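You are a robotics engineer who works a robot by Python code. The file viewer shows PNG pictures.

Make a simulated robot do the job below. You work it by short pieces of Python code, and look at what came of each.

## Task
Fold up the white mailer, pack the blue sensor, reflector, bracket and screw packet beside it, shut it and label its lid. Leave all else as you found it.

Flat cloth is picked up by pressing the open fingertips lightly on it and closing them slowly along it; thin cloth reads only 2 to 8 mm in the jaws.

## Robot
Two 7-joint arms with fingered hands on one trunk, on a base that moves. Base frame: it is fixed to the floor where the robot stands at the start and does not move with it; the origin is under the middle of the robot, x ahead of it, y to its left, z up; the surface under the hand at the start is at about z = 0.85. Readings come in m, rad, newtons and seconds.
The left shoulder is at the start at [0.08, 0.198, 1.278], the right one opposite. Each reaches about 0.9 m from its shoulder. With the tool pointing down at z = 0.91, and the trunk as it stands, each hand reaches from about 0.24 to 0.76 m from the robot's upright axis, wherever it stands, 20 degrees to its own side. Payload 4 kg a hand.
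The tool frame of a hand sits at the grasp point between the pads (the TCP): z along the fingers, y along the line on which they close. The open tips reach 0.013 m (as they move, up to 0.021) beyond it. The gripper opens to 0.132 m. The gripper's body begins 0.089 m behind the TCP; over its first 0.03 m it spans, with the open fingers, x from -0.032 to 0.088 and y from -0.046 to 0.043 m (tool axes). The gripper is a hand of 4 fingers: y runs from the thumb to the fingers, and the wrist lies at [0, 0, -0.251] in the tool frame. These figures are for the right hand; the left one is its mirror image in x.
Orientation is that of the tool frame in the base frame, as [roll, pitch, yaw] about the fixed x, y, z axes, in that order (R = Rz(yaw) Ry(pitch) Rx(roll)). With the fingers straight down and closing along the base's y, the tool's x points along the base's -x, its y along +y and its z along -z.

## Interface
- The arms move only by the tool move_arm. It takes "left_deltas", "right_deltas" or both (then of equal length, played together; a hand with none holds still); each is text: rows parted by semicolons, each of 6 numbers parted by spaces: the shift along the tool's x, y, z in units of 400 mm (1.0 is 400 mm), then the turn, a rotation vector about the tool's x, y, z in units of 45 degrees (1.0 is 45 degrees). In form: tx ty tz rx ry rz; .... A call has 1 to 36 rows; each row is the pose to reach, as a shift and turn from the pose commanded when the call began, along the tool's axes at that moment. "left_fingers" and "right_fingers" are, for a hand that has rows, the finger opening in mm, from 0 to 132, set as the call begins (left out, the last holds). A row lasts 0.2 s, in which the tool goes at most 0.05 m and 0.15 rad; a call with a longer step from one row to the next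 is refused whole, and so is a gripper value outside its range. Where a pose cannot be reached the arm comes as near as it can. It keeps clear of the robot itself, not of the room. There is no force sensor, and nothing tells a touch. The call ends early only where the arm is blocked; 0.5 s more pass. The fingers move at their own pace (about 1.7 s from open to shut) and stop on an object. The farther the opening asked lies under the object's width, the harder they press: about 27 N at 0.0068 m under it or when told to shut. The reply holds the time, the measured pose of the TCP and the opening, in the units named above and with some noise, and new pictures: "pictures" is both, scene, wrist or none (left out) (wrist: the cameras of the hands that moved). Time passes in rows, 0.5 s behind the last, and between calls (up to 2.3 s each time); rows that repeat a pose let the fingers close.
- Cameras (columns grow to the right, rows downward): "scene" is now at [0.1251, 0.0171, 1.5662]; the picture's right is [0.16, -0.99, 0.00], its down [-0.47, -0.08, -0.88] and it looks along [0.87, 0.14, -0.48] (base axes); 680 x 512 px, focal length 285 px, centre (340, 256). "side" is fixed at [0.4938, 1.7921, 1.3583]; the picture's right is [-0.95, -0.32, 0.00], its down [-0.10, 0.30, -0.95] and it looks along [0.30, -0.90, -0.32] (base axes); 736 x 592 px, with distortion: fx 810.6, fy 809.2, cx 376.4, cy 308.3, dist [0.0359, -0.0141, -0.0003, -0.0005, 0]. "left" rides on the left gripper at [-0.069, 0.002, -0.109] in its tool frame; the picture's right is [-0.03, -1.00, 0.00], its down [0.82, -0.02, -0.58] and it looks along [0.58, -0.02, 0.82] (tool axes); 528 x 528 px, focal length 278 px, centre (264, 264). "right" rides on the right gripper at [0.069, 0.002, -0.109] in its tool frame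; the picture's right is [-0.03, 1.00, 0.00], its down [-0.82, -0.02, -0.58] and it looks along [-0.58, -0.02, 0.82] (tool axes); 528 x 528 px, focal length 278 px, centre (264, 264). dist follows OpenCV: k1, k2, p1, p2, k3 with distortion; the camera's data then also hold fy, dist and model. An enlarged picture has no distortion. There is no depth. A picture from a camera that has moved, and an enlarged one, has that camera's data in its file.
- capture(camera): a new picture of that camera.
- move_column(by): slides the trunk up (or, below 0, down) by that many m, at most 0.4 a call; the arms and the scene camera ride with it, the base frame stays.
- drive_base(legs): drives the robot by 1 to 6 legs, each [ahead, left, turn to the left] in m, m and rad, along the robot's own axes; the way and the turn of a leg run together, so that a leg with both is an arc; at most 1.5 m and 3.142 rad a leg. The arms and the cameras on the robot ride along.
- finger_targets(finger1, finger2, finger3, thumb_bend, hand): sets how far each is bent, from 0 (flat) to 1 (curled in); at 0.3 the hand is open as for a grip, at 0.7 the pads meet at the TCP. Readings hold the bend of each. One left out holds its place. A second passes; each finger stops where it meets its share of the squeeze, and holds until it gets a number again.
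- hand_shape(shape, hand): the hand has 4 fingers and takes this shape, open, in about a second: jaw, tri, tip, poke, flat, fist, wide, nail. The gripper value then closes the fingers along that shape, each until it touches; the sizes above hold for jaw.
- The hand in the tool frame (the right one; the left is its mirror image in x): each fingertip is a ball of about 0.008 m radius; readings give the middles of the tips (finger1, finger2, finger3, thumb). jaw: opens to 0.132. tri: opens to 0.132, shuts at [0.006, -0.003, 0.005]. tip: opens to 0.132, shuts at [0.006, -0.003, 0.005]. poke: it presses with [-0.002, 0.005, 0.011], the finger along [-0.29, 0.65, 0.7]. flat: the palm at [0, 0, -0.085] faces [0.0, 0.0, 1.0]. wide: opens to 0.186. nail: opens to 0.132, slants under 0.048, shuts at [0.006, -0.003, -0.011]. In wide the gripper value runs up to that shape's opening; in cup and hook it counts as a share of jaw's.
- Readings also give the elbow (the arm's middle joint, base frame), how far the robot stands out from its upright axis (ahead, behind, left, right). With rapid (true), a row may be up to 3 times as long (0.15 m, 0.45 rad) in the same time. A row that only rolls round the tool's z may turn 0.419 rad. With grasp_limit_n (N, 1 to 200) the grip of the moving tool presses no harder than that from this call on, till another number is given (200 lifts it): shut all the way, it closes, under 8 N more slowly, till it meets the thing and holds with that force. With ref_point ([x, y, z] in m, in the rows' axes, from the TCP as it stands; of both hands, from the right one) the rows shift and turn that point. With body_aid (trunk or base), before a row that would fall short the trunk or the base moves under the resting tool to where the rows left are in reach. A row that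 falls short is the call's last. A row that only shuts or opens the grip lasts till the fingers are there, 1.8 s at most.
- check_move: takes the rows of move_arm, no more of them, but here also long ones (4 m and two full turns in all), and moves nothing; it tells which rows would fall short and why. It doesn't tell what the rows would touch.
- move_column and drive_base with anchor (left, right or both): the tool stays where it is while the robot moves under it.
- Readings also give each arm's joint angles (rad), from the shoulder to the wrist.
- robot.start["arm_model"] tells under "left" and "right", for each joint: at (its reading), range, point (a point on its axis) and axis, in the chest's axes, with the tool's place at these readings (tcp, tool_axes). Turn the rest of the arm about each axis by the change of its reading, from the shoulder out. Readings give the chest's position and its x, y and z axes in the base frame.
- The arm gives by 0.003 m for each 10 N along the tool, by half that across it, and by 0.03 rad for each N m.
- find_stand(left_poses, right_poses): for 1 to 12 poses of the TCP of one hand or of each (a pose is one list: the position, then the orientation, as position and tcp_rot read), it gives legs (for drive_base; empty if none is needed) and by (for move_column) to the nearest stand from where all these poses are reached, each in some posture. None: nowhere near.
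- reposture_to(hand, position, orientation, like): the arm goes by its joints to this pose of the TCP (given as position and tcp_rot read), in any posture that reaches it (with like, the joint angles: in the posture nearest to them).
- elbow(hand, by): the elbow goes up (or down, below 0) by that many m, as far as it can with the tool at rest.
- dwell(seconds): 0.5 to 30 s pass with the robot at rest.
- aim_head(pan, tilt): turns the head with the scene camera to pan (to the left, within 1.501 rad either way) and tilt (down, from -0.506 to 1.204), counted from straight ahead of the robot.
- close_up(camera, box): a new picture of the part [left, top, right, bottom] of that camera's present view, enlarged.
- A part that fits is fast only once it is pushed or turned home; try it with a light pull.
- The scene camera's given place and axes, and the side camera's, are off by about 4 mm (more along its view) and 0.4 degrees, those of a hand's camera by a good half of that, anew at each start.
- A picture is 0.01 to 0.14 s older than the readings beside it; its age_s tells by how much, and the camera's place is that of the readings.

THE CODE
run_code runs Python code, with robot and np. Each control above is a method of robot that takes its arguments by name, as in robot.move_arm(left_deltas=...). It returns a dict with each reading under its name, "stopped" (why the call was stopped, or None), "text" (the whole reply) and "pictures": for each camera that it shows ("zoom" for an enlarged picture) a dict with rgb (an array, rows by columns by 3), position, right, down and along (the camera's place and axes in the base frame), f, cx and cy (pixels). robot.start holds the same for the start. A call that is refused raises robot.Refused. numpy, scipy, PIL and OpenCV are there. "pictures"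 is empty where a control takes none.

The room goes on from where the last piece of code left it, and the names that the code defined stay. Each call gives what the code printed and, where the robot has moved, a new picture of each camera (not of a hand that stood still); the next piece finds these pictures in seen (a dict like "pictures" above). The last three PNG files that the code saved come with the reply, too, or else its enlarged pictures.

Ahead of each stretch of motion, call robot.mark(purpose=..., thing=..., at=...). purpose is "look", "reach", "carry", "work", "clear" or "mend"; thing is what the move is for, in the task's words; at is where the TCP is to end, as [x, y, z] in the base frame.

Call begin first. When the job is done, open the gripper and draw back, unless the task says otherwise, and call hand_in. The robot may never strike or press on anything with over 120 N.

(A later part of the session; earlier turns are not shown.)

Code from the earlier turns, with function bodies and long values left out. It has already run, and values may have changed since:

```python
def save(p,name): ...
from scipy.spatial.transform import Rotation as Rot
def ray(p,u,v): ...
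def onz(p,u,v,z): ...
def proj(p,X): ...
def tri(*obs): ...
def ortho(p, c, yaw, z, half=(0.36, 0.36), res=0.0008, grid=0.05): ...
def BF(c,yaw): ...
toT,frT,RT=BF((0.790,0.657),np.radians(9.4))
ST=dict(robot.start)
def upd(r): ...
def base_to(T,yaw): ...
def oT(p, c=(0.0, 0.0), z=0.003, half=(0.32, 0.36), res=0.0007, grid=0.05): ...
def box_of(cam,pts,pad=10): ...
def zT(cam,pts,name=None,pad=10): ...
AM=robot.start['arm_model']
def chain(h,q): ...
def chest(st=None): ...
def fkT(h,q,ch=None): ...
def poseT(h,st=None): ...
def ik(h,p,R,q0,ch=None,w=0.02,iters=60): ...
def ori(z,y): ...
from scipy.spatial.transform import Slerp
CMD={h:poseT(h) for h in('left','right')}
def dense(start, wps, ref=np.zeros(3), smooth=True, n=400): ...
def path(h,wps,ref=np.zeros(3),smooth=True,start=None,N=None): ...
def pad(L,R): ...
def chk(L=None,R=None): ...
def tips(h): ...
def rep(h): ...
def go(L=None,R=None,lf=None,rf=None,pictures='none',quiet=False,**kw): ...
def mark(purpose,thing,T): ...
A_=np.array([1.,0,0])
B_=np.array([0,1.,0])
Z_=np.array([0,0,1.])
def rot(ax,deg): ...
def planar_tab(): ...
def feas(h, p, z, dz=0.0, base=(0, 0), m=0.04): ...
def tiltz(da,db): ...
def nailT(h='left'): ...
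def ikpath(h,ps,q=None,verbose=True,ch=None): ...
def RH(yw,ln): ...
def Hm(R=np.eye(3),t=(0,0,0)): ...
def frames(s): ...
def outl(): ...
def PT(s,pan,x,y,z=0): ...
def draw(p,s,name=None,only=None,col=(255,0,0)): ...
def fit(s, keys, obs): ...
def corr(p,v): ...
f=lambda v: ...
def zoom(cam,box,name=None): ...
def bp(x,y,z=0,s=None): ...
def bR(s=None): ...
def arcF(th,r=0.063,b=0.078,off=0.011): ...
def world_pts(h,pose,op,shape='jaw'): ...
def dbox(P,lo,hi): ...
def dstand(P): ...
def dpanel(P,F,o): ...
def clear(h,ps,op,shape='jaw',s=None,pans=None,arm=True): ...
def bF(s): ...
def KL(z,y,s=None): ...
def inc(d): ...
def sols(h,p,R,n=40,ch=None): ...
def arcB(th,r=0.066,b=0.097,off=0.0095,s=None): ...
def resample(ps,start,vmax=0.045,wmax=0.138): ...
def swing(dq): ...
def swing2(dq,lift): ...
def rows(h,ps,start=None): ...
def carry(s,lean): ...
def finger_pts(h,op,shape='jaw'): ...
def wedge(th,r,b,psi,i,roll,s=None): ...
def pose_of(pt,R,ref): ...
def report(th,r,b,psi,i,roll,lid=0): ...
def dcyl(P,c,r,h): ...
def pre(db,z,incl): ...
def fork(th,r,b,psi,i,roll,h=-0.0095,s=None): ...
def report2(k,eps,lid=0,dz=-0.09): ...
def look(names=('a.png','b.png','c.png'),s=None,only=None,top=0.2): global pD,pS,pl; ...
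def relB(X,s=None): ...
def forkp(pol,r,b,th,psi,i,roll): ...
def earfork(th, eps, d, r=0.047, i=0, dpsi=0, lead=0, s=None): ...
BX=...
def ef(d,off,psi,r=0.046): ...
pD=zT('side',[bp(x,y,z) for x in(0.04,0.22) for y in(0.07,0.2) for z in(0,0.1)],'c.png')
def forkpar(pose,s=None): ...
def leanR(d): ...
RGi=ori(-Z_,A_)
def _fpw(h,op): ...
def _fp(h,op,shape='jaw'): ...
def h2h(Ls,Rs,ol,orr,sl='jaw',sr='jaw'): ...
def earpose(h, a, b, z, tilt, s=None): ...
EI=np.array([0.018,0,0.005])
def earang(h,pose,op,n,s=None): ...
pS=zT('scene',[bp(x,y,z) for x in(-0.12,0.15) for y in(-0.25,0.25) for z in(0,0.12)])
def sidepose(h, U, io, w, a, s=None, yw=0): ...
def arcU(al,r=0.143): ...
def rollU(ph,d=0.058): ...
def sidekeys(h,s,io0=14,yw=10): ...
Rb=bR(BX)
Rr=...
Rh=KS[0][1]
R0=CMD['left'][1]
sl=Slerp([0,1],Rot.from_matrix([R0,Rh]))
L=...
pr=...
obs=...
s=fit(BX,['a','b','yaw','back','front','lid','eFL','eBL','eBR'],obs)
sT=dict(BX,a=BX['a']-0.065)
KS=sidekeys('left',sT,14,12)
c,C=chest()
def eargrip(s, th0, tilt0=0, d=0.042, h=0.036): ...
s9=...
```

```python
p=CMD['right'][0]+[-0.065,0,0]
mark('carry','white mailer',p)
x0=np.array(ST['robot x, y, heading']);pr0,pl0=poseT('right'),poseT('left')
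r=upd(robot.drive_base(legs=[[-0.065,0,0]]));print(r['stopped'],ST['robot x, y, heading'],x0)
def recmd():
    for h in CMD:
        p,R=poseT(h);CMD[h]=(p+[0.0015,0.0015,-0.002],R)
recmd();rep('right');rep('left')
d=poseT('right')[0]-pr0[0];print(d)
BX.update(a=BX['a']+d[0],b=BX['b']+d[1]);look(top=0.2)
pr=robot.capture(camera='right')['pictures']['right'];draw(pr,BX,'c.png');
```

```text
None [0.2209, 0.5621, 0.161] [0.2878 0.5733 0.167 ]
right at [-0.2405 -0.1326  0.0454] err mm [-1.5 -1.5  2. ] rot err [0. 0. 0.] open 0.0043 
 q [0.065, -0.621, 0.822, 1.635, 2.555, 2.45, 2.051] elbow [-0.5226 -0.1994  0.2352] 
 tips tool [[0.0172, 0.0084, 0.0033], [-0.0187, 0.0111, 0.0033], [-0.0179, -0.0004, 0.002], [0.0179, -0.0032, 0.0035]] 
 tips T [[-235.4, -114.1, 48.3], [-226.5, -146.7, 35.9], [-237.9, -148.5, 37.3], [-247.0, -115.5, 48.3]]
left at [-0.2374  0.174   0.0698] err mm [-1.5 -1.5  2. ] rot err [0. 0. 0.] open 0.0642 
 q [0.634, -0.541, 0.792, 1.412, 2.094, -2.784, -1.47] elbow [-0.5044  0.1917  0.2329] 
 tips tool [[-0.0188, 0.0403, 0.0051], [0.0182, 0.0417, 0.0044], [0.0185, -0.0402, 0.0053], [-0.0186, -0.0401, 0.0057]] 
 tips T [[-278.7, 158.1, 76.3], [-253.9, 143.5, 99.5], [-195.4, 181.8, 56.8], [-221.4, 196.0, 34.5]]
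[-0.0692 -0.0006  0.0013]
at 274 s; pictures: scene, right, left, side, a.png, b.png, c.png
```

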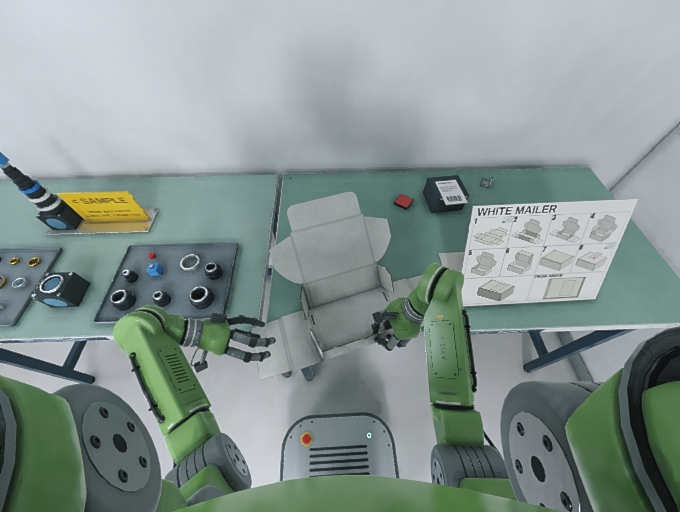

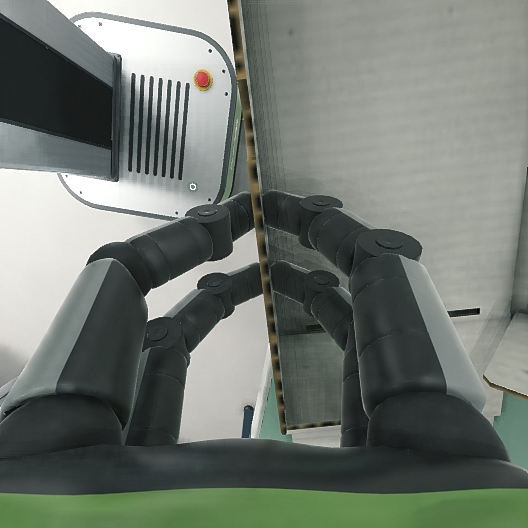

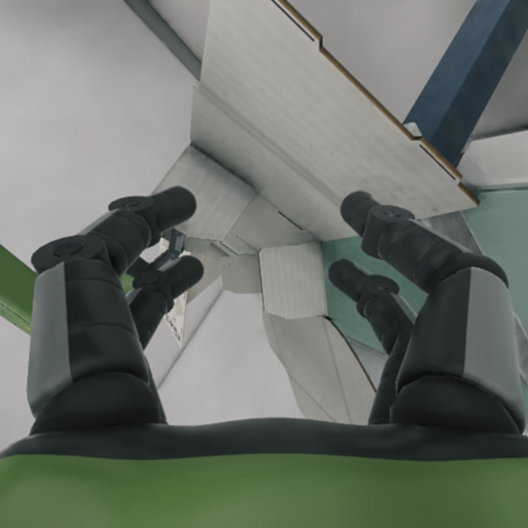

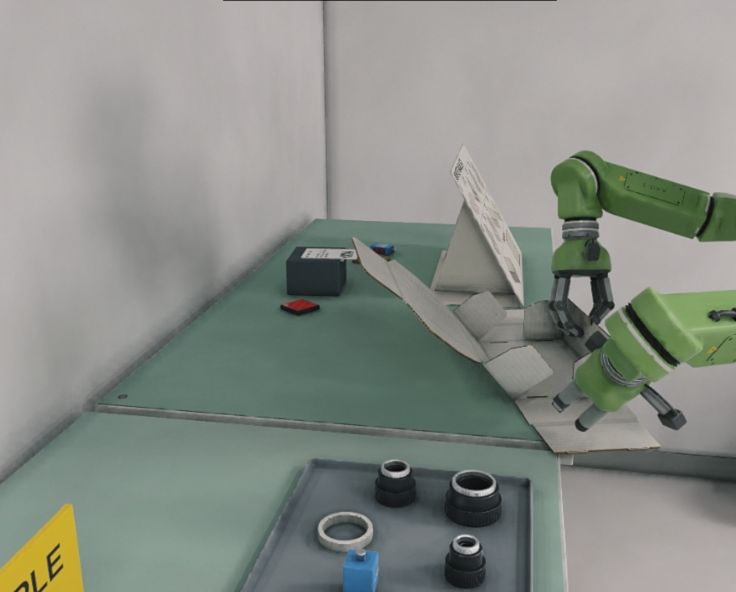

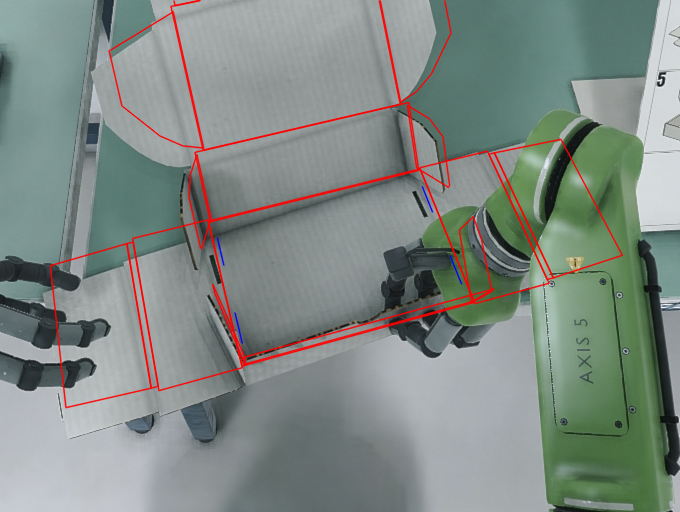

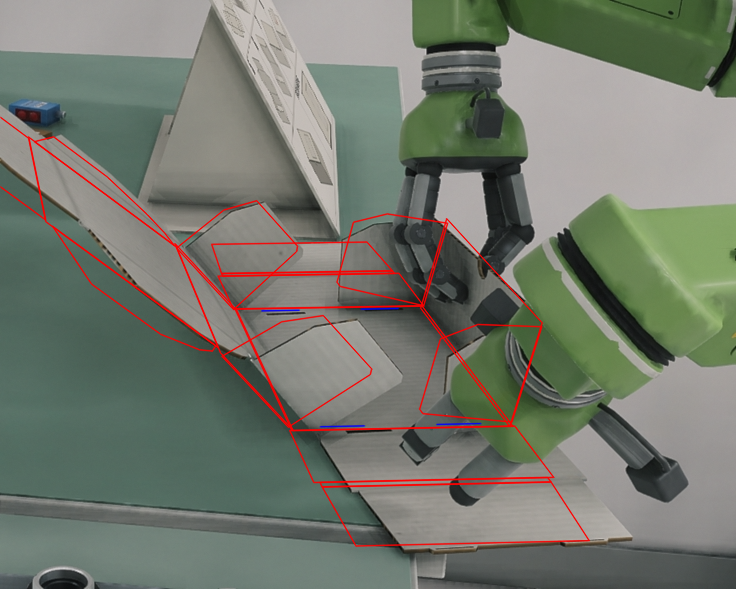

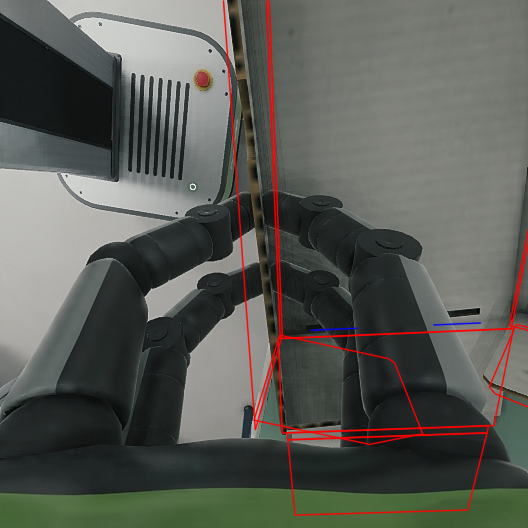

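```python
pS=zT('scene',[bp(x,y,z) for x in(-0.12,0.2) for y in(-0.29,0.29) for z in(0,)]+[bp(0.1,0,0.2)],'a.png');save(pD,'b.png')
```

```text
at 274 s; pictures: a.png, b.png
```

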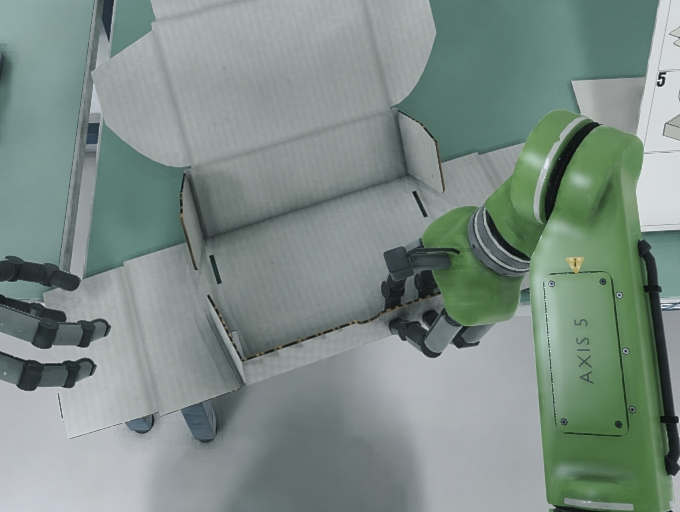

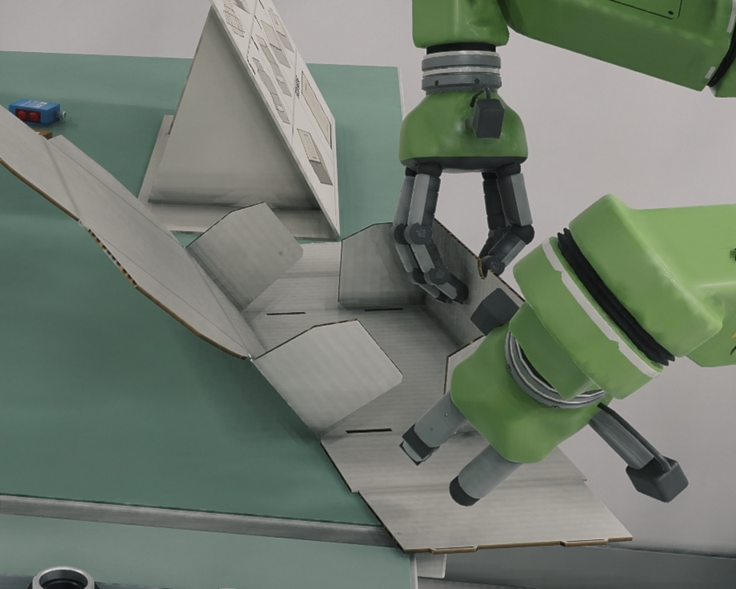

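```python
obs=[(pS,211,255,'base',0.056,0.1118),(pS,219,283,'base',0.025,0.1118),(pS,414,191,'base',0.056,-0.1118),(pS,425,217,'base',0.025,-0.1118),
(pS,69,437,'iL',0.078,0.0705),(pD,632,537,'iL',0.078,0.0705),(pD,402,549,'iL',0.078,-0.0705),(pS,91,72,'fL',0.07,-0.118),(pS,436,33,'fR',0.07,0.062),(pS,392,107,'back',0.0777,-0.1065),(pS,190,167,'back',0.0777,0.1065),(pD,253,361,'back',0.0777,0.115,0),
(pS,436,141,'eBR',0.0723,0.058,0),(pS,443,192,'eBR',0.0723,0.006,0),(pS,181,208,'eBL',0.0723,-0.058,0),(pS,198,268,'eBL',0.0723,-0.006,0),(pD,357,320,'eBL',0.0723,-0.058,0),(pD,403,377,'eBL',0.0723,-0.006,0),(pD,265,203,'eBR',0.0723,0.058,0),
(pS,244,360,'front',0.0777,-0.115,0),(pr,283,433,'front',0.0777,0.115,0),(pS,208,295,'eFL',0.0723,0.058,0),(pD,346,432,'base',0.056,0.1118),(pD,392,430,'base',0.025,0.1118),(pD,267,314,'base',0.056,-0.1118)]
s=fit(BX,['a','b','yaw','back','front','lid','eFL','eBL','eBR'],obs);BX.update(s)
print(relB(tips('right')))
```

```text
{'a': -0.1778, 'b': -0.0643, 'yaw': 15.74, 'back': 48.9683, 'front': 89.8792, 'lid': -9.9907, 'eFL': 80.0483, 'eBL': 77.573, 'eBR': 83.578} res mm [1.3 1.6 0.8 2.  1.3 1.9 2.5 1.4 2.4 3.5 3.2 3.4 1.5 2.5 9.2 1.8 1.5 2.9 2.  1.1 2.2 0.4 0.6 1.2 0.5]
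[[-0.069  -0.0323  0.0483]
 [-0.0692 -0.0661  0.0359]
 [-0.0807 -0.0648  0.0373]
 [-0.0805 -0.0305  0.0483]]
at 274 s; pictures: none, as the robot has not moved
```

```python
sT=dict(BX,a=BX['a']+0.035)
pR,RR=CMD['right'];Rr=path('right',[(pR+[0.035,0,0],RR,0.007)])
k0=sidepose('left',(0.332,-0.016),14,0.08,-0.045,sT,10);km=sidepose('left',(0.33,0.06),30,0.08,-0.05,sT,8)
sl=Slerp([0,1],Rot.from_matrix([CMD['left'][1],k0[1]]))
L=path('left',[(bp(-0.06,0.315,0.05,sT),sl(0.55).as_matrix(),0.04),(*k0,0.03)])
print(len(L),len(Rr));Q=clear('left',L,0.064,s=sT,pans=['iL','oL']);print(Q[-1].round(2));clear('left',L[:4],0.064,s=BX,pans=['iL','oL'])
if 'every row' in chk(L,Rr):
    mark('carry','white mailer',Rr[-1][0]);go(L,Rr)
    BX.update(sT);look(top=0.2)
    pl=robot.capture(camera='left')['pictures']['left'];draw(pl,BX,'c.png');
```

```text
9 5
left ik err 0.0002 {'iL': '20@0'}
[ 1.2  -0.09  0.54  0.43  1.86 -2.51 -1.49  0.  ]
left ik err 0.0001 {'iL': '17@1'}
9 rows: left hand would fall short: row 2 (row 2: the arm would meet the robot's body; short by 0.01 m and 0.07 rad; another posture of the arm reaches the last pose; with body_aid the robot looks for a place from which the rows are in reach)
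left fingertips at the last pose, as now bent (base frame): [[0.464, 0.84, 0.836], [0.494, 0.861, 0.837], [0.482, 0.877, 0.758], [0.453, 0.856, 0.758]]
right fingertips at the last pose, as now bent (base frame): [[0.613, 0.513, 0.897], [0.628, 0.482, 0.886], [0.617, 0.478, 0.887], [0.602, 0.509, 0.898]]
at 274 s; pictures: scene, side
```

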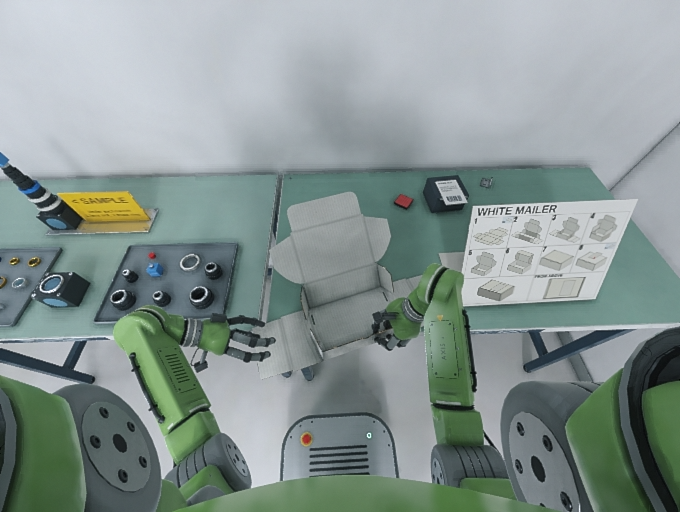

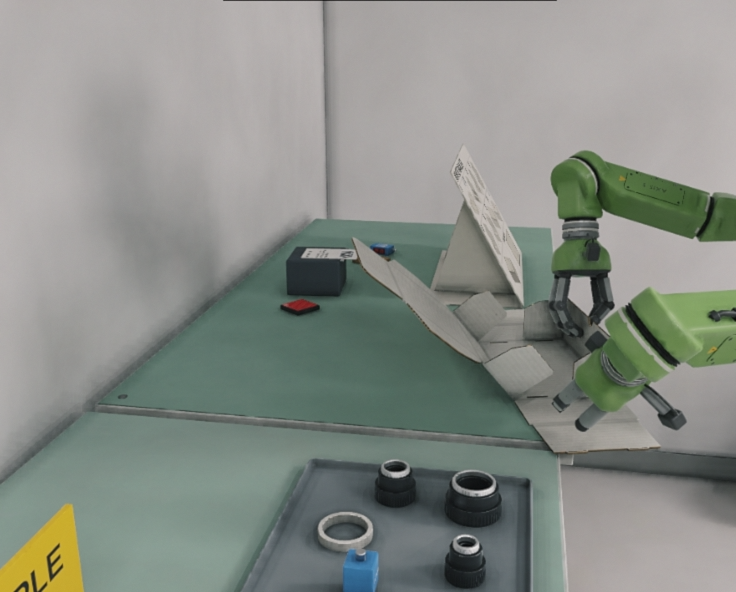

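```python
def ck(L=None,R=None):
    L,R=pad(L,R);kw={}
    n=len(L or R);idx=sorted(set(np.linspace(0,n-1,min(n,36)).round().astype(int)))
    if L:kw['left_deltas']=rows('left',[L[i] for i in idx])
    if R:kw['right_deltas']=rows('right',[R[i] for i in idx])
    t=robot.check_move(**kw)['text'].split('\n')[0];print(n,'rows:',t[:330]);return 'every row' in t
Q=ikpath('left',L,verbose=False);print(Q.round(2))
for yw,fr in((10,0.75),(18,0.55),(18,0.75),(25,0.7)):
    k0=sidepose('left',(0.332,-0.016),14,0.08,-0.045,sT,yw);sl=Slerp([0,1],Rot.from_matrix([CMD['left'][1],k0[1]]))
    L=path('left',[(bp(-0.06,0.315,0.05,sT),sl(fr).as_matrix(),0.04),(*k0,0.03)])
    KS=sidekeys('left',sT,14,yw);L2=resample(KS,k0,0.04)
    print(yw,fr);ck(L+L2)
```

```text
[[ 0.73 -0.61  0.95  1.22  2.15 -2.84 -1.43  0.  ]
 [ 0.83 -0.7   1.15  0.99  2.14 -2.84 -1.44  0.  ]
 [ 0.91 -0.73  1.27  0.8   2.12 -2.84 -1.45  0.  ]
 [ 0.98 -0.71  1.32  0.65  2.12 -2.84 -1.42  0.  ]
 [ 1.04 -0.65  1.3   0.55  2.12 -2.84 -1.37  0.  ]
 [ 1.09 -0.55  1.19  0.49  2.09 -2.8  -1.35  0.  ]
 [ 1.14 -0.41  1.    0.46  2.03 -2.73 -1.36  0.  ]
 [ 1.17 -0.26  0.79  0.45  1.95 -2.63 -1.41  0.  ]
 [ 1.2  -0.09  0.54  0.43  1.86 -2.51 -1.49  0.  ]]
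10 0.75
29 rows: left hand would fall short: row 15 (row 15: the arm would meet the robot's body; short by 0.018 m and 0.0 rad; another posture of the arm reaches the last pose; with body_aid the robot looks for a place from which the rows are in reach)
18 0.55
29 rows: left hand would fall short: row 15 (row 15: the arm would meet the robot's body; short by 0.006 m and 0.0 rad; another posture of the arm reaches the last pose; with body_aid the robot looks for a place from which the rows are in reach)
18 0.75
30 rows: left hand would fall short: row 17 (row 17: the arm would meet the robot's body; short by 0.038 m and 0.105 rad; another posture of the arm reaches the last pose; with body_aid the robot looks for a place from which the rows are in reach)
25 0.7
30 rows: left hand would fall short: row 17 (row 17: the arm would meet the robot's body; short by 0.032 m and 0.122 rad; another posture of the arm reaches the last pose; with body_aid the robot looks for a place from which the rows are in reach)
at 274 s; pictures: scene, side
```

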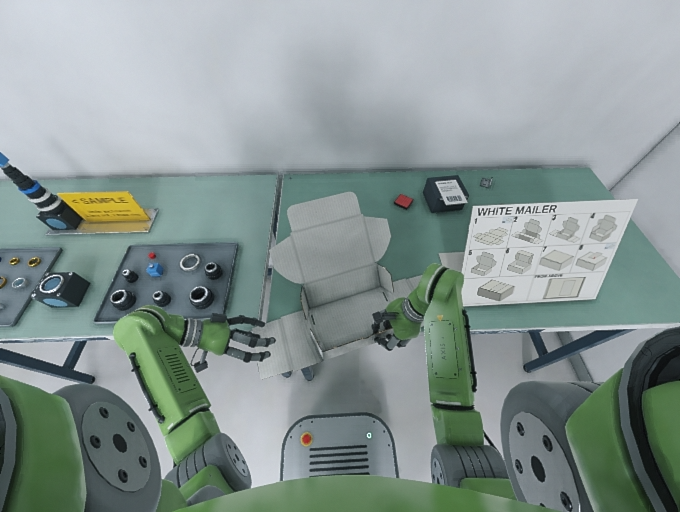

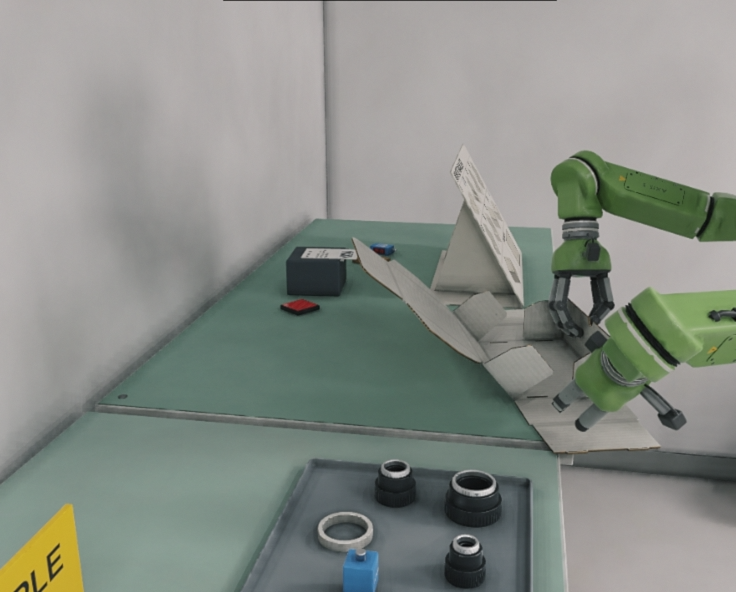

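```python
for yw,io,fr in((0,14,0.8),(0,8,0.8),(4,10,0.8),(0,20,0.8)):
    k0=sidepose('left',(0.332,-0.016),io,0.08,-0.045,sT,yw);sl=Slerp([0,1],Rot.from_matrix([CMD['left'][1],k0[1]]))
    L=path('left',[(bp(-0.06,0.315,0.05,sT),sl(fr).as_matrix(),0.04),(*k0,0.03)])
    KS=sidekeys('left',sT,io,yw);L2=resample(KS,k0,0.04)
    print(yw,io,fr,len(L));ck(L+L2)
    Q=ikpath('left',L+L2,verbose=False);print(Q[[3,len(L),15,17,20]].round(2))
```

```text
0 14 0.8 10
29 rows: left hand would fall short: row 2, 3, 4, 5, 6, 15 (row 2: the arm would meet the robot's body; short by 0.004 m and 0.035 rad; another posture of the arm reaches the last pose; with body_aid the robot looks for a place from which the rows are in reach)
[[ 0.91 -0.69  1.37  0.58  2.12 -2.84 -1.37  0.  ]
 [ 1.04 -0.08  0.51  0.44  1.86 -2.53 -1.49  0.  ]
 [ 0.7  -0.76  1.19  0.78  2.13 -2.41 -1.11  0.  ]
 [ 0.44 -0.69  1.12  0.82  2.09 -2.07 -1.2   0.  ]
 [ 0.2  -0.87  1.29  1.07  1.6  -1.77 -1.05  0.  ]]
0 8 0.8 10
28 rows: left hand would fall short: row 2, 3, 4, 5, 6, 15 (row 2: the arm would meet the robot's body; short by 0.005 m and 0.052 rad; another posture of the arm reaches the last pose; with body_aid the robot looks for a place from which the rows are in reach)
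[[ 0.91 -0.64  1.4   0.42  2.12 -2.84 -1.42  0.  ]
 [ 1.03  0.12  0.27  0.37  1.91 -2.55 -1.54  0.  ]
 [ 0.65 -0.74  1.17  0.78  2.15 -2.36 -1.12  0.  ]
 [ 0.39 -0.72  1.14  0.87  2.01 -2.   -1.2   0.  ]
 [ 0.15 -0.89  1.32  1.11  1.5  -1.75 -0.99  0.  ]]
4 10 0.8 10
28 rows: left hand would fall short: row 2, 3, 4, 15 (row 2: the arm would meet the robot's body; short by 0.004 m and 0.035 rad; another posture of the arm reaches the last pose; with body_aid the robot looks for a place from which the rows are in reach)
[[ 0.93 -0.68  1.36  0.54  2.14 -2.84 -1.39  0.  ]
 [ 1.07 -0.04  0.45  0.41  1.9  -2.52 -1.52  0.  ]
 [ 0.67 -0.78  1.18  0.82  2.12 -2.31 -1.15  0.  ]
 [ 0.4  -0.72  1.15  0.86  2.01 -2.   -1.2   0.  ]
 [ 0.16 -0.89  1.33  1.09  1.5  -1.74 -1.    0.  ]]
0 20 0.8 10
29 rows: left hand would fall short: row 2, 3, 4, 5, 6, 7, 15 (row 2: the arm would meet the robot's body; short by 0.004 m and 0.035 rad; another posture of the arm reaches the last pose; with body_aid the robot looks for a place from which the rows are in reach)
[[ 0.9  -0.73  1.31  0.74  2.11 -2.84 -1.32  0.  ]
 [ 1.03 -0.21  0.62  0.6   1.82 -2.51 -1.42  0.  ]
 [ 0.7  -0.76  1.13  0.9   2.11 -2.41 -1.06  0.  ]
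 [ 0.45 -0.66  1.05  0.9   2.1  -2.09 -1.17  0.  ]
 [ 0.21 -0.83  1.2   1.14  1.61 -1.79 -1.02  0.  ]]
at 274 s; pictures: scene, side
```

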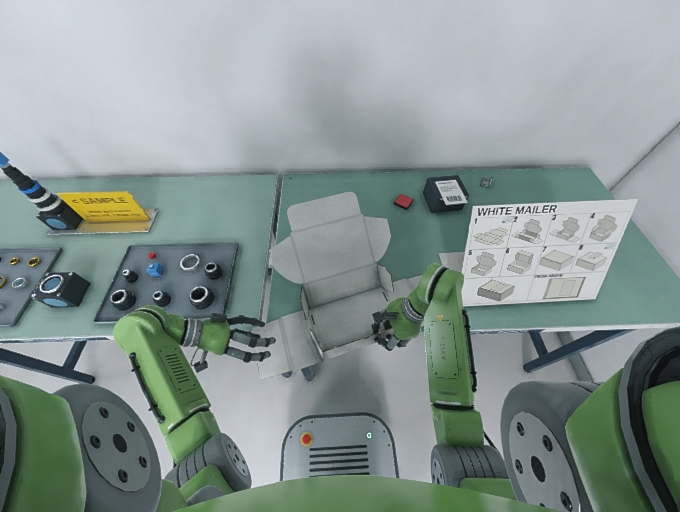

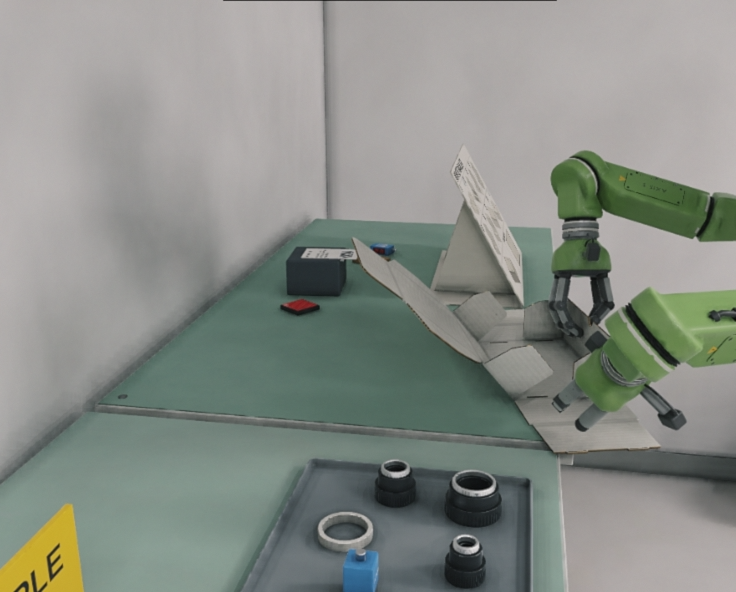

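```python
c,C=chest()
for dz in(0.03,0.045):
    k0=sidepose('left',(0.325,-0.016),18,0.08,-0.045,sT,8);KS=sidekeys('left',sT,18,8);ch=(c+[0,0,dz],C)
    S=[q for q in sols('left',*k0,ch=ch) if q[5]<0];print(dz,S,np.linalg.norm(k0[0]-0.251*k0[1][:,2]-toT(ch[0]+C@np.array(AM['left']['point'][1]))))
    Q=ikpath('left',resample(KS,k0,0.03),S[0],False,ch);print(Q[:,7].max().round(4),'min',Q[:,:7].min(0).round(2),'max',Q[:,:7].max(0).round(2))
if ck(None,Rr):
    mark('carry','white mailer',Rr[-1][0]);go(None,Rr,quiet=True)
    mark('clear','white mailer front wall',Rr[-1][0]+[0,0,0.045]);go(None,[CMD['right']],rf=56,quiet=True)
    r=upd(robot.move_column(by=0.042));print(r['stopped'],ST['chest position']);recmd();rep('right');rep('left')
    BX.update(sT);BX['front']=82;look(top=0.2)
```

```text
0.03 [array([ 1.16, -0.01,  0.6 ,  0.16,  1.59, -2.23, -1.81])] 0.6157380692599753
0.0001 min [-0.47 -1.    0.7   0.19  0.57 -2.23 -1.81] max [ 1.12 -0.14  1.64  0.81  2.02 -1.52 -0.25]
0.045 [array([ 1.16,  0.13,  0.13,  0.56,  1.67, -2.33, -1.68])] 0.6288253057398029
0.0001 min [-0.47 -0.63  0.19  0.65  0.72 -2.43 -1.65] max [ 1.12  0.01  0.98  1.41  2.1  -1.75 -0.11]
5 rows: every row is in reach
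TEXT ["right joints allow a turn about the tool's z of: [1.047, -5.236]"]
TEXT ["right joints allow a turn about the tool's z of: [1.047, -5.236]"]
None [0.2237, 0.5626, 1.4196]
right at [-0.2026 -0.1322  0.0873] err mm [-1.5 -1.5  2. ] rot err [0. 0. 0.] open 0.0556 
 q [0.056, -0.51, 0.829, 1.527, 2.541, 2.466, 2.051] elbow [-0.4875 -0.2009  0.279 ] 
 tips tool [[0.0181, 0.0361, 0.0052], [-0.0176, 0.0358, 0.006], [-0.0179, -0.0357, 0.0052], [0.0177, -0.0361, 0.0046]] 
 tips T [[-170.6, -107.1, 88.6], [-164.8, -139.9, 75.6], [-235.0, -153.5, 76.3], [-241.4, -120.9, 89.1]]
left at [-0.2338  0.1735  0.1099] err mm [-1.5 -1.5  2. ] rot err [0. 0. 0.] open 0.0642 
 q [0.634, -0.548, 0.805, 1.408, 2.096, -2.786, -1.466] elbow [-0.5027  0.1891  0.2742] 
 tips tool [[-0.0188, 0.0403, 0.0051], [0.0182, 0.0417, 0.0044], [0.0185, -0.0402, 0.0053], [-0.0186, -0.0401, 0.0057]] 
 tips T [[-275.1, 157.6, 116.5], [-250.2, 143.0, 139.7], [-191.9, 181.3, 96.8], [-218.0, 195.5, 74.5]]
at 279 s; pictures: scene, right, left, side, a.png, b.png
```

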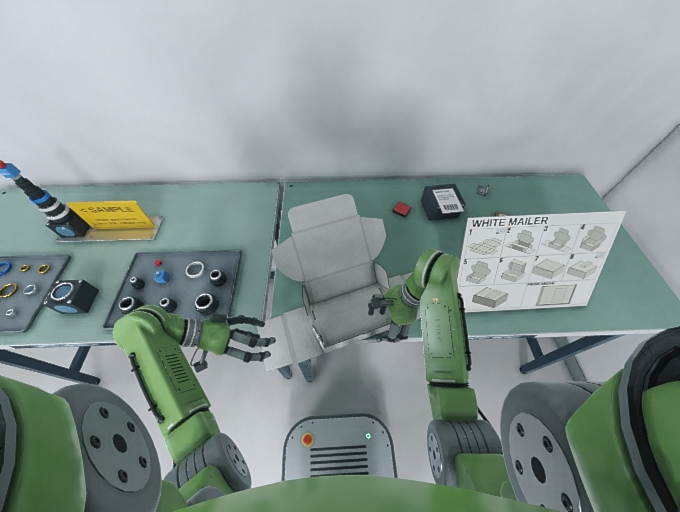

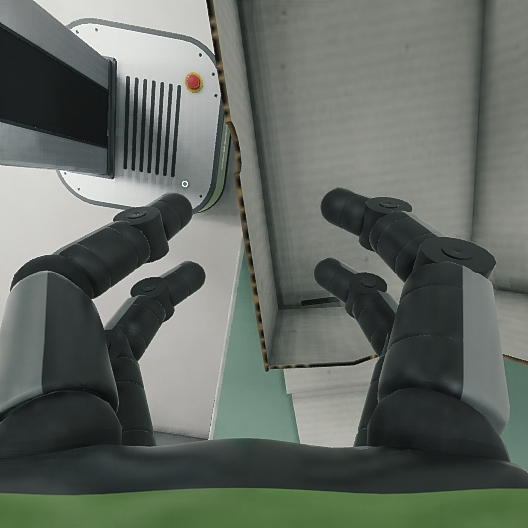

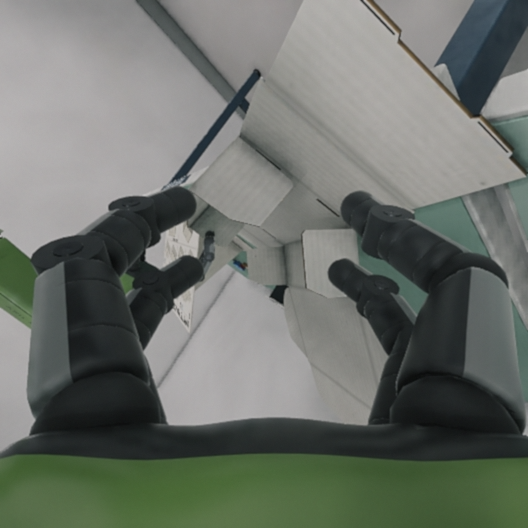

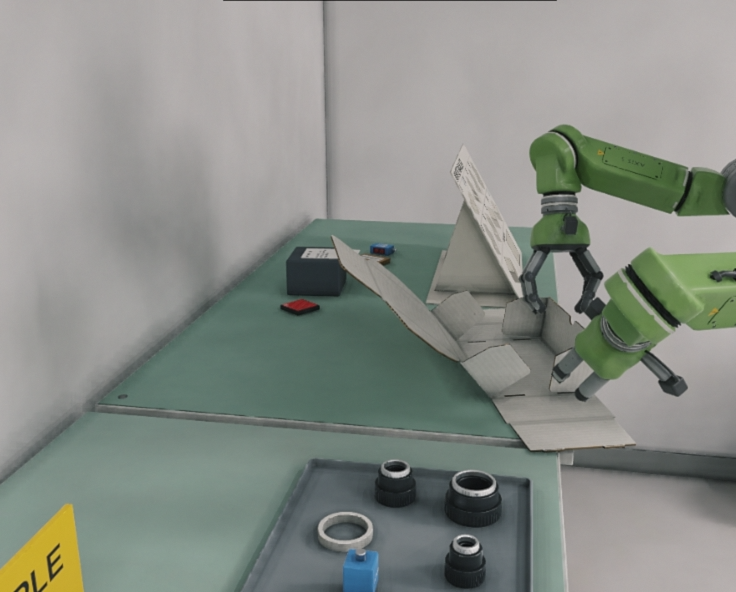

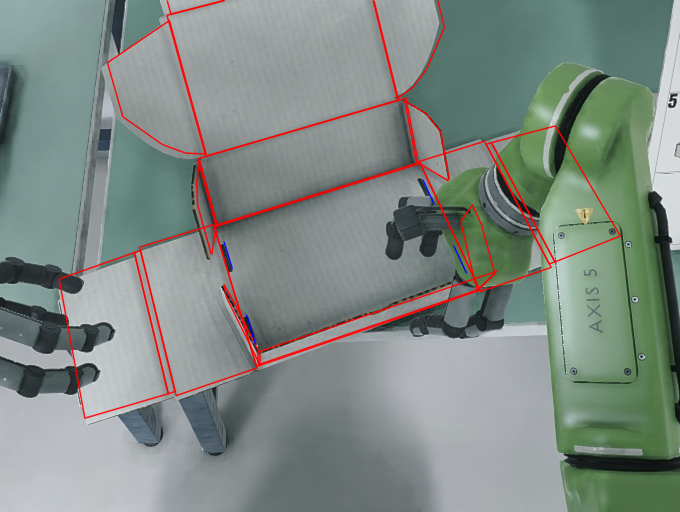

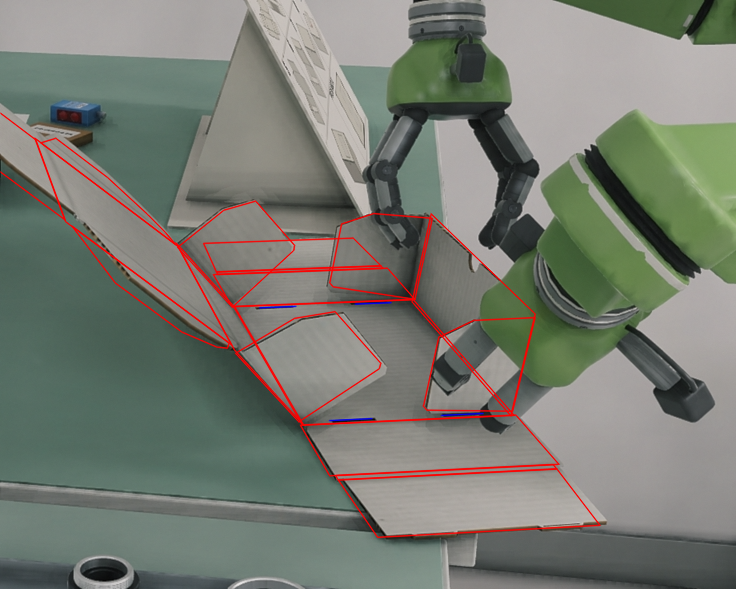

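```python
save(pS,'a.png');save(pD,'b.png')
```

```text
at 279 s; pictures: a.png, b.png
```

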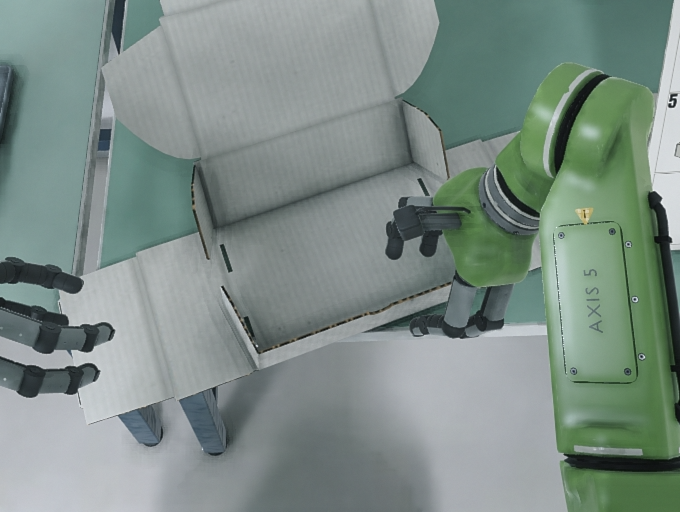

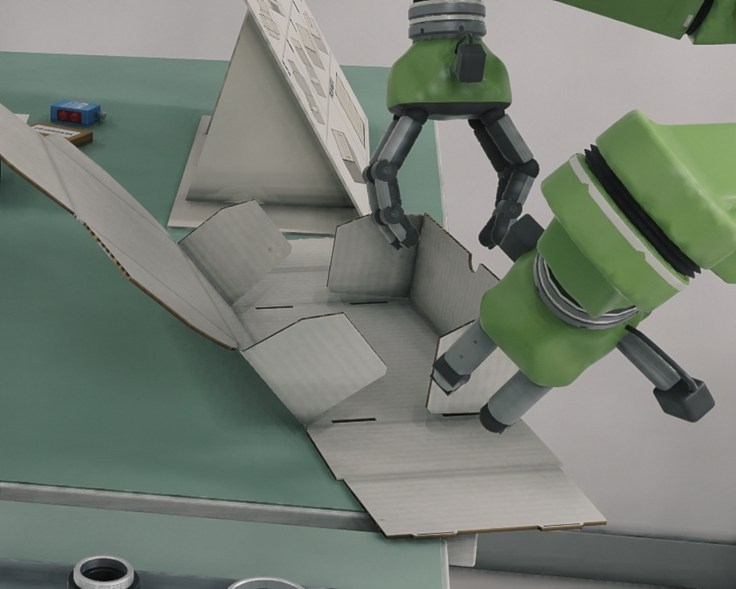

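```python
obs=[(pS,221,245,'base',0.056,0.1118),(pS,230,272,'base',0.025,0.1118),(pS,419,178,'base',0.056,-0.1118),(pS,246,317,'base',-0.025,0.1118),
(pS,87,423,'iL',0.078,0.0705),(pD,607,521,'iL',0.078,0.0705),(pD,387,535,'iL',0.078,-0.0705),(pS,102,67,'fL',0.07,-0.118),(pS,396,98,'back',0.0777,-0.1065),(pS,199,158,'back',0.0777,0.1065),(pD,241,351,'back',0.0777,0.115,0),
(pS,440,129,'eBR',0.0723,0.058,0),(pS,449,179,'eBR',0.0723,0.006,0),(pS,192,201,'eBL',0.0723,-0.058,0),(pS,208,259,'eBL',0.0723,-0.006,0),(pD,345,313,'eBL',0.0723,-0.058,0),(pD,387,369,'eBL',0.0723,-0.006,0),(pD,254,199,'eBR',0.0723,0.058,0),(pD,291,247,'eBR',0.0723,0.006,0),
(pS,259,353,'front',0.0777,-0.115,0),(pD,423,214,'front',0.0777,0.115,0),(pS,221,286,'eFL',0.0723,0.058,0),(pD,332,421,'base',0.056,0.1118),(pD,376,419,'base',0.025,0.1118),(pD,256,308,'base',0.056,-0.1118)]
s=fit(BX,['a','b','yaw','back','front','lid','eFL','eBL','eBR'],obs);BX.update(s);Rb=bR(BX)
th0=BX['back'];g0=eargrip(BX,th0,3)
sl=Slerp([0,1],Rot.from_matrix([CMD['right'][1],g0[1]]))
Rr=path('right',[(bp(-0.035,-0.07,0.125),sl(0.35).as_matrix(),0.04),(g0[0]+[-0.008,0,0.062],sl(0.95).as_matrix(),0.04),(g0[0]+[0.002,0.001,0.028],g0[1],0.025)])
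k0=sidepose('left',(0.328,-0.016),18,0.08,-0.04,BX,8);KS=sidekeys('left',BX,18,8);sl=Slerp([0,1],Rot.from_matrix([CMD['left'][1],k0[1]]))
L=path('left',[(bp(-0.06,0.315,0.055),sl(0.75).as_matrix(),0.04),(*k0,0.03)])
print(len(L),len(Rr));clear('left',L,0.064,s=BX);clear('right',Rr,0.056,s=BX);ck(L,Rr)
Rf=[eargrip(dict(BX,back=t,eBR=BX['eBR']+(72-BX['eBR'])*(t-th0)/(88-th0)),th0,3) for t in np.linspace(th0,88,8)]
ck(None,Rr+Rf);ck(L+resample(KS,k0,0.04))
```

```text
{'a': -0.1429, 'b': -0.0632, 'yaw': 16.9728, 'back': 49.8528, 'front': 84.6052, 'lid': -10.3721, 'eFL': 79.7375, 'eBL': 76.8039, 'eBR': 82.5907} res mm [1.7 1.8 0.5 0.9 1.3 2.1 2.1 0.  2.2 3.9 2.1 1.2 2.5 8.2 2.1 2.5 2.  1.9 1.2 1.5 1.7 0.1 0.6 0.4 0.5]
10 14
left ik err 0.0002 {}
right ik err 0.0001 {'front': '11@0', 'eFR': '28@5', 'eBR': '24@13'}
14 rows: every row is in reach
22 rows: right hand would fall short: row 21, 22 (row 21: joint 5 at its end (1 is at the shoulder); short by 0.005 m and 0.087 rad; another posture of the arm reaches the last pose; with body_aid the robot looks for a place from which the rows are in reach)
29 rows: left hand would fall short: row 22 (row 22: the arm would meet the robot's body; short by 0.004 m and 0.122 rad; another posture of the arm reaches the last pose; with body_aid the robot looks for a place from which the rows are in reach)
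at 279 s; pictures: scene, side
```

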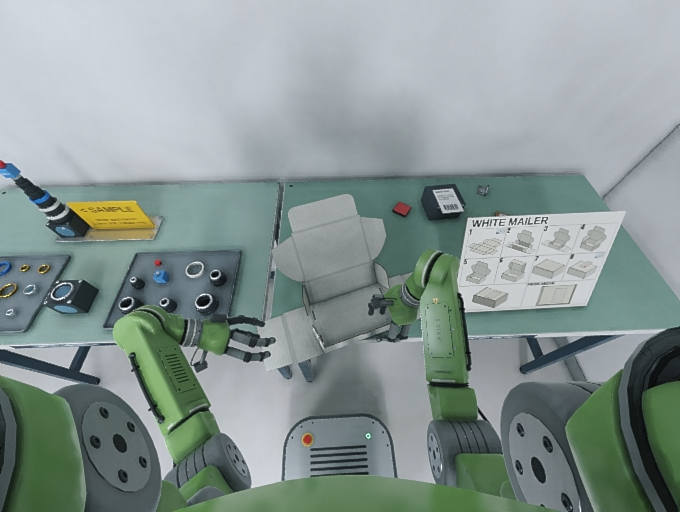

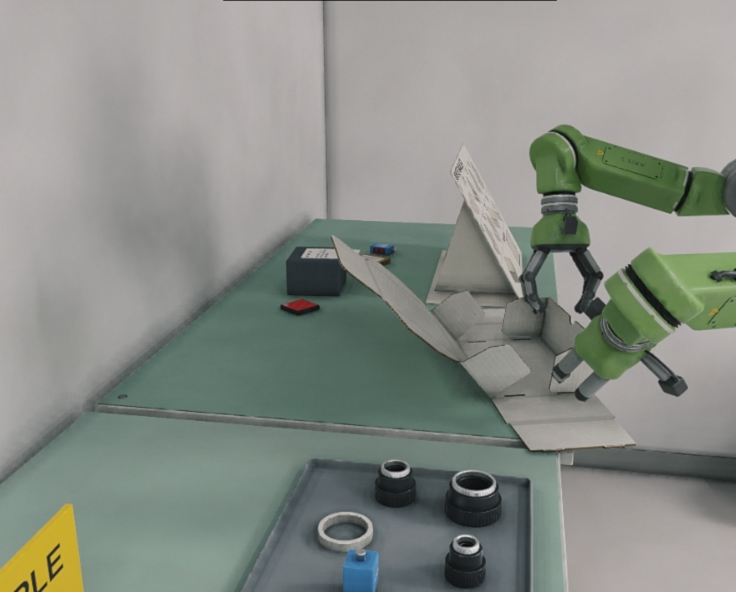

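```python
for t0,e1 in((3,83),(8,83),(12,83),(12,76),(8,90)):
    g0=eargrip(BX,th0,t0);sl=Slerp([0,1],Rot.from_matrix([CMD['right'][1],g0[1]]))
    Rr=path('right',[(bp(-0.035,-0.07,0.125),sl(0.35).as_matrix(),0.04),(g0[0]+[-0.008,0,0.062],sl(0.95).as_matrix(),0.04),(g0[0]+[0.002,0.001,0.028],g0[1],0.025)])
    Rf=[eargrip(dict(BX,back=t,eBR=BX['eBR']+(e1-BX['eBR'])*(t-th0)/(88-th0)),th0,t0) for t in np.linspace(th0,88,8)]
    print(t0,e1);ck(None,Rr+Rf);clear('right',Rf[-1:],0.002,s=dict(BX,back=88,eBR=e1),pans=['front','eFR','lid','fR'],arm=None);clear('right',[g0],0.056,s=BX,pans=['back','lid','fR'],arm=None)
L2=resample(KS,k0,0.04);Q=ikpath('left',L+L2,verbose=False)
for i in range(18,26):
    p,R=(L+L2)[i];print(i+1,Q[i].round(2),(p-0.251*R[:,2]).round(3),relB(p).round(3))
```

```text
3 83
22 rows: right hand would fall short: row 21, 22 (row 21: joint 5 at its end (1 is at the shoulder); short by 0.004 m and 0.07 rad; another posture of the arm reaches the last pose; with body_aid the robot looks for a place from which the rows are in reach)
right ik err None {'table': '20@0', 'front': '6@0', 'eFR': '7@0'}
right ik err None {'back': '22@0'}
8 83
22 rows: right hand would fall short: row 22 (row 22: joint 5 at its end (1 is at the shoulder); short by 0.005 m and 0.07 rad; another posture of the arm reaches the last pose; with body_aid the robot looks for a place from which the rows are in reach)
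right ik err None {'table': '21@0', 'front': '12@0', 'eFR': '14@0'}
right ik err None {'back': '21@0'}
12 83
22 rows: every row is in reach
right ik err None {'table': '22@0', 'front': '19@0', 'eFR': '20@0'}
right ik err None {'back': '21@0'}
12 76
22 rows: every row is in reach
right ik err None {'table': '22@0', 'eFR': '15@0'}
right ik err None {'back': '21@0'}
8 90
22 rows: every row is in reach
right ik err None {'table': '21@0', 'front': '5@0', 'eFR': '8@0', 'lid': '29@0'}
right ik err None {'back': '21@0'}
19 [ 0.34 -0.58  0.77  1.14  1.91 -1.89 -1.21  0.  ] [-0.249  0.283  0.165] [0.    0.12  0.101]
20 [ 0.27 -0.64  0.82  1.23  1.75 -1.8  -1.14  0.  ] [-0.243  0.265  0.195] [0.    0.111 0.099]
21 [ 0.2  -0.68  0.88  1.3   1.59 -1.75 -1.05  0.  ] [-0.238  0.247  0.223] [-0.     0.107  0.098]
22 [ 0.12 -0.71  0.93  1.35  1.44 -1.72 -0.94  0.  ] [-0.231  0.226  0.249] [-0.     0.104  0.097]
23 [ 0.03 -0.72  0.97  1.37  1.28 -1.7  -0.82  0.  ] [-0.224  0.202  0.27 ] [0.    0.1   0.092]
24 [-0.07 -0.71  1.01  1.37  1.14 -1.72 -0.69  0.  ] [-0.216  0.175  0.286] [-0.     0.096  0.087]
25 [-0.16 -0.69  1.04  1.34  1.01 -1.76 -0.56  0.  ] [-0.207  0.147  0.299] [-0.     0.094  0.082]
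26 [-0.25 -0.65  1.07  1.29  0.91 -1.83 -0.43  0.  ] [-0.198  0.117  0.307] [-0.     0.093  0.076]
at 279 s; pictures: scene, side
```

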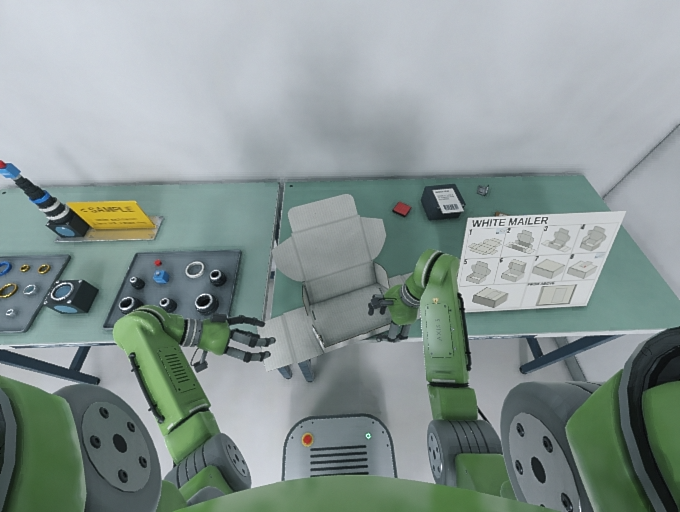

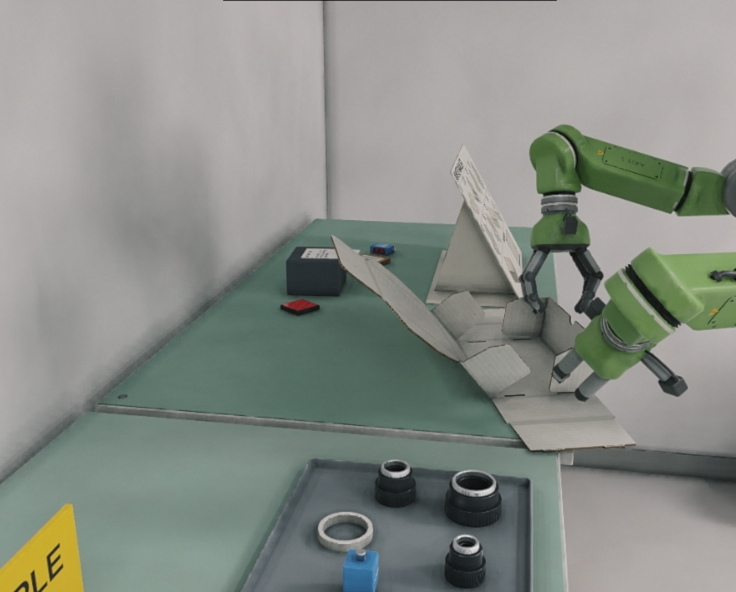

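```python
t0=12;g0=eargrip(BX,th0,t0);sl=Slerp([0,1],Rot.from_matrix([CMD['right'][1],g0[1]]))
Rr=path('right',[(bp(-0.035,-0.07,0.125),sl(0.35).as_matrix(),0.04),(g0[0]+[-0.004,0,0.062],sl(0.95).as_matrix(),0.04),(g0[0]+[0.004,0.001,0.012],g0[1],0.025)])
L=path('left',[(bp(-0.06,0.315,0.055),Slerp([0,1],Rot.from_matrix([CMD['left'][1],k0[1]]))(0.75).as_matrix(),0.04),(*k0,0.03)],N=len(Rr))
clear('right',Rr,0.056,s=BX)
if ck(L,Rr):
    mark('reach','white mailer right back ear',g0[0]);go(L,Rr)
    pr=robot.capture(camera='right')['pictures']['right'];draw(pr,BX,'a.png')
    pl=robot.capture(camera='left')['pictures']['left'];draw(pl,BX,'b.png')
    pD=zT('side',[bp(x,y,z) for x in(-0.1,0.15) for y in(-0.2,0.28) for z in(-0.05,0.12)]);draw(pD,BX,'c.png');
```

```text
right ik err 0.0001 {'front': '11@0', 'back': '25@14', 'eFR': '29@5', 'eBR': '24@10'}
15 rows: every row is in reach
TEXT ["left joints allow a turn about the tool's z of: [1.396, -4.887]", "right joints allow a turn about the tool's z of: [2.618, -3.491]"]
left at [-0.286   0.2534 -0.048 ] err mm [-1.8152 -0.9751  4.4972] rot err [ 0.0009  0.0004 -0.0019] open 0.0642 
 q [1.204, -0.005, 0.297, 0.593, 1.733, -2.424, -1.59] elbow [-0.4631  0.2698  0.2516] 
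 tips tool [[-0.0188, 0.0403, 0.0051], [0.0182, 0.0417, 0.0044], [0.0185, -0.0402, 0.0053], [-0.0186, -0.0401, 0.0057]] 
 tips T [[-295.7, 229.8, -11.3], [-262.2, 245.5, -9.7], [-272.3, 267.9, -87.9], [-305.8, 251.9, -87.9]]
right at [-0.0379 -0.1589  0.0728] err mm [-0.0048 -1.3701  1.0288] rot err [ 0.005   0.0021 -0.0005] open 0.0556 
 q [-0.079, 0.26, 0.843, 0.436, 2.384, 2.199, 0.469] elbow [-0.2861 -0.1847  0.3657] 
 tips tool [[0.0181, 0.0361, 0.0052], [-0.0176, 0.0358, 0.006], [-0.0181, -0.0358, 0.0051], [0.0177, -0.0361, 0.0046]] 
 tips T [[-69.1, -132.8, 74.7], [-37.1, -119.0, 66.5], [-9.1, -184.6, 60.9], [-40.9, -199.0, 68.8]]
at 283 s; pictures: scene, right, left, side, a.png, b.png, c.png
```

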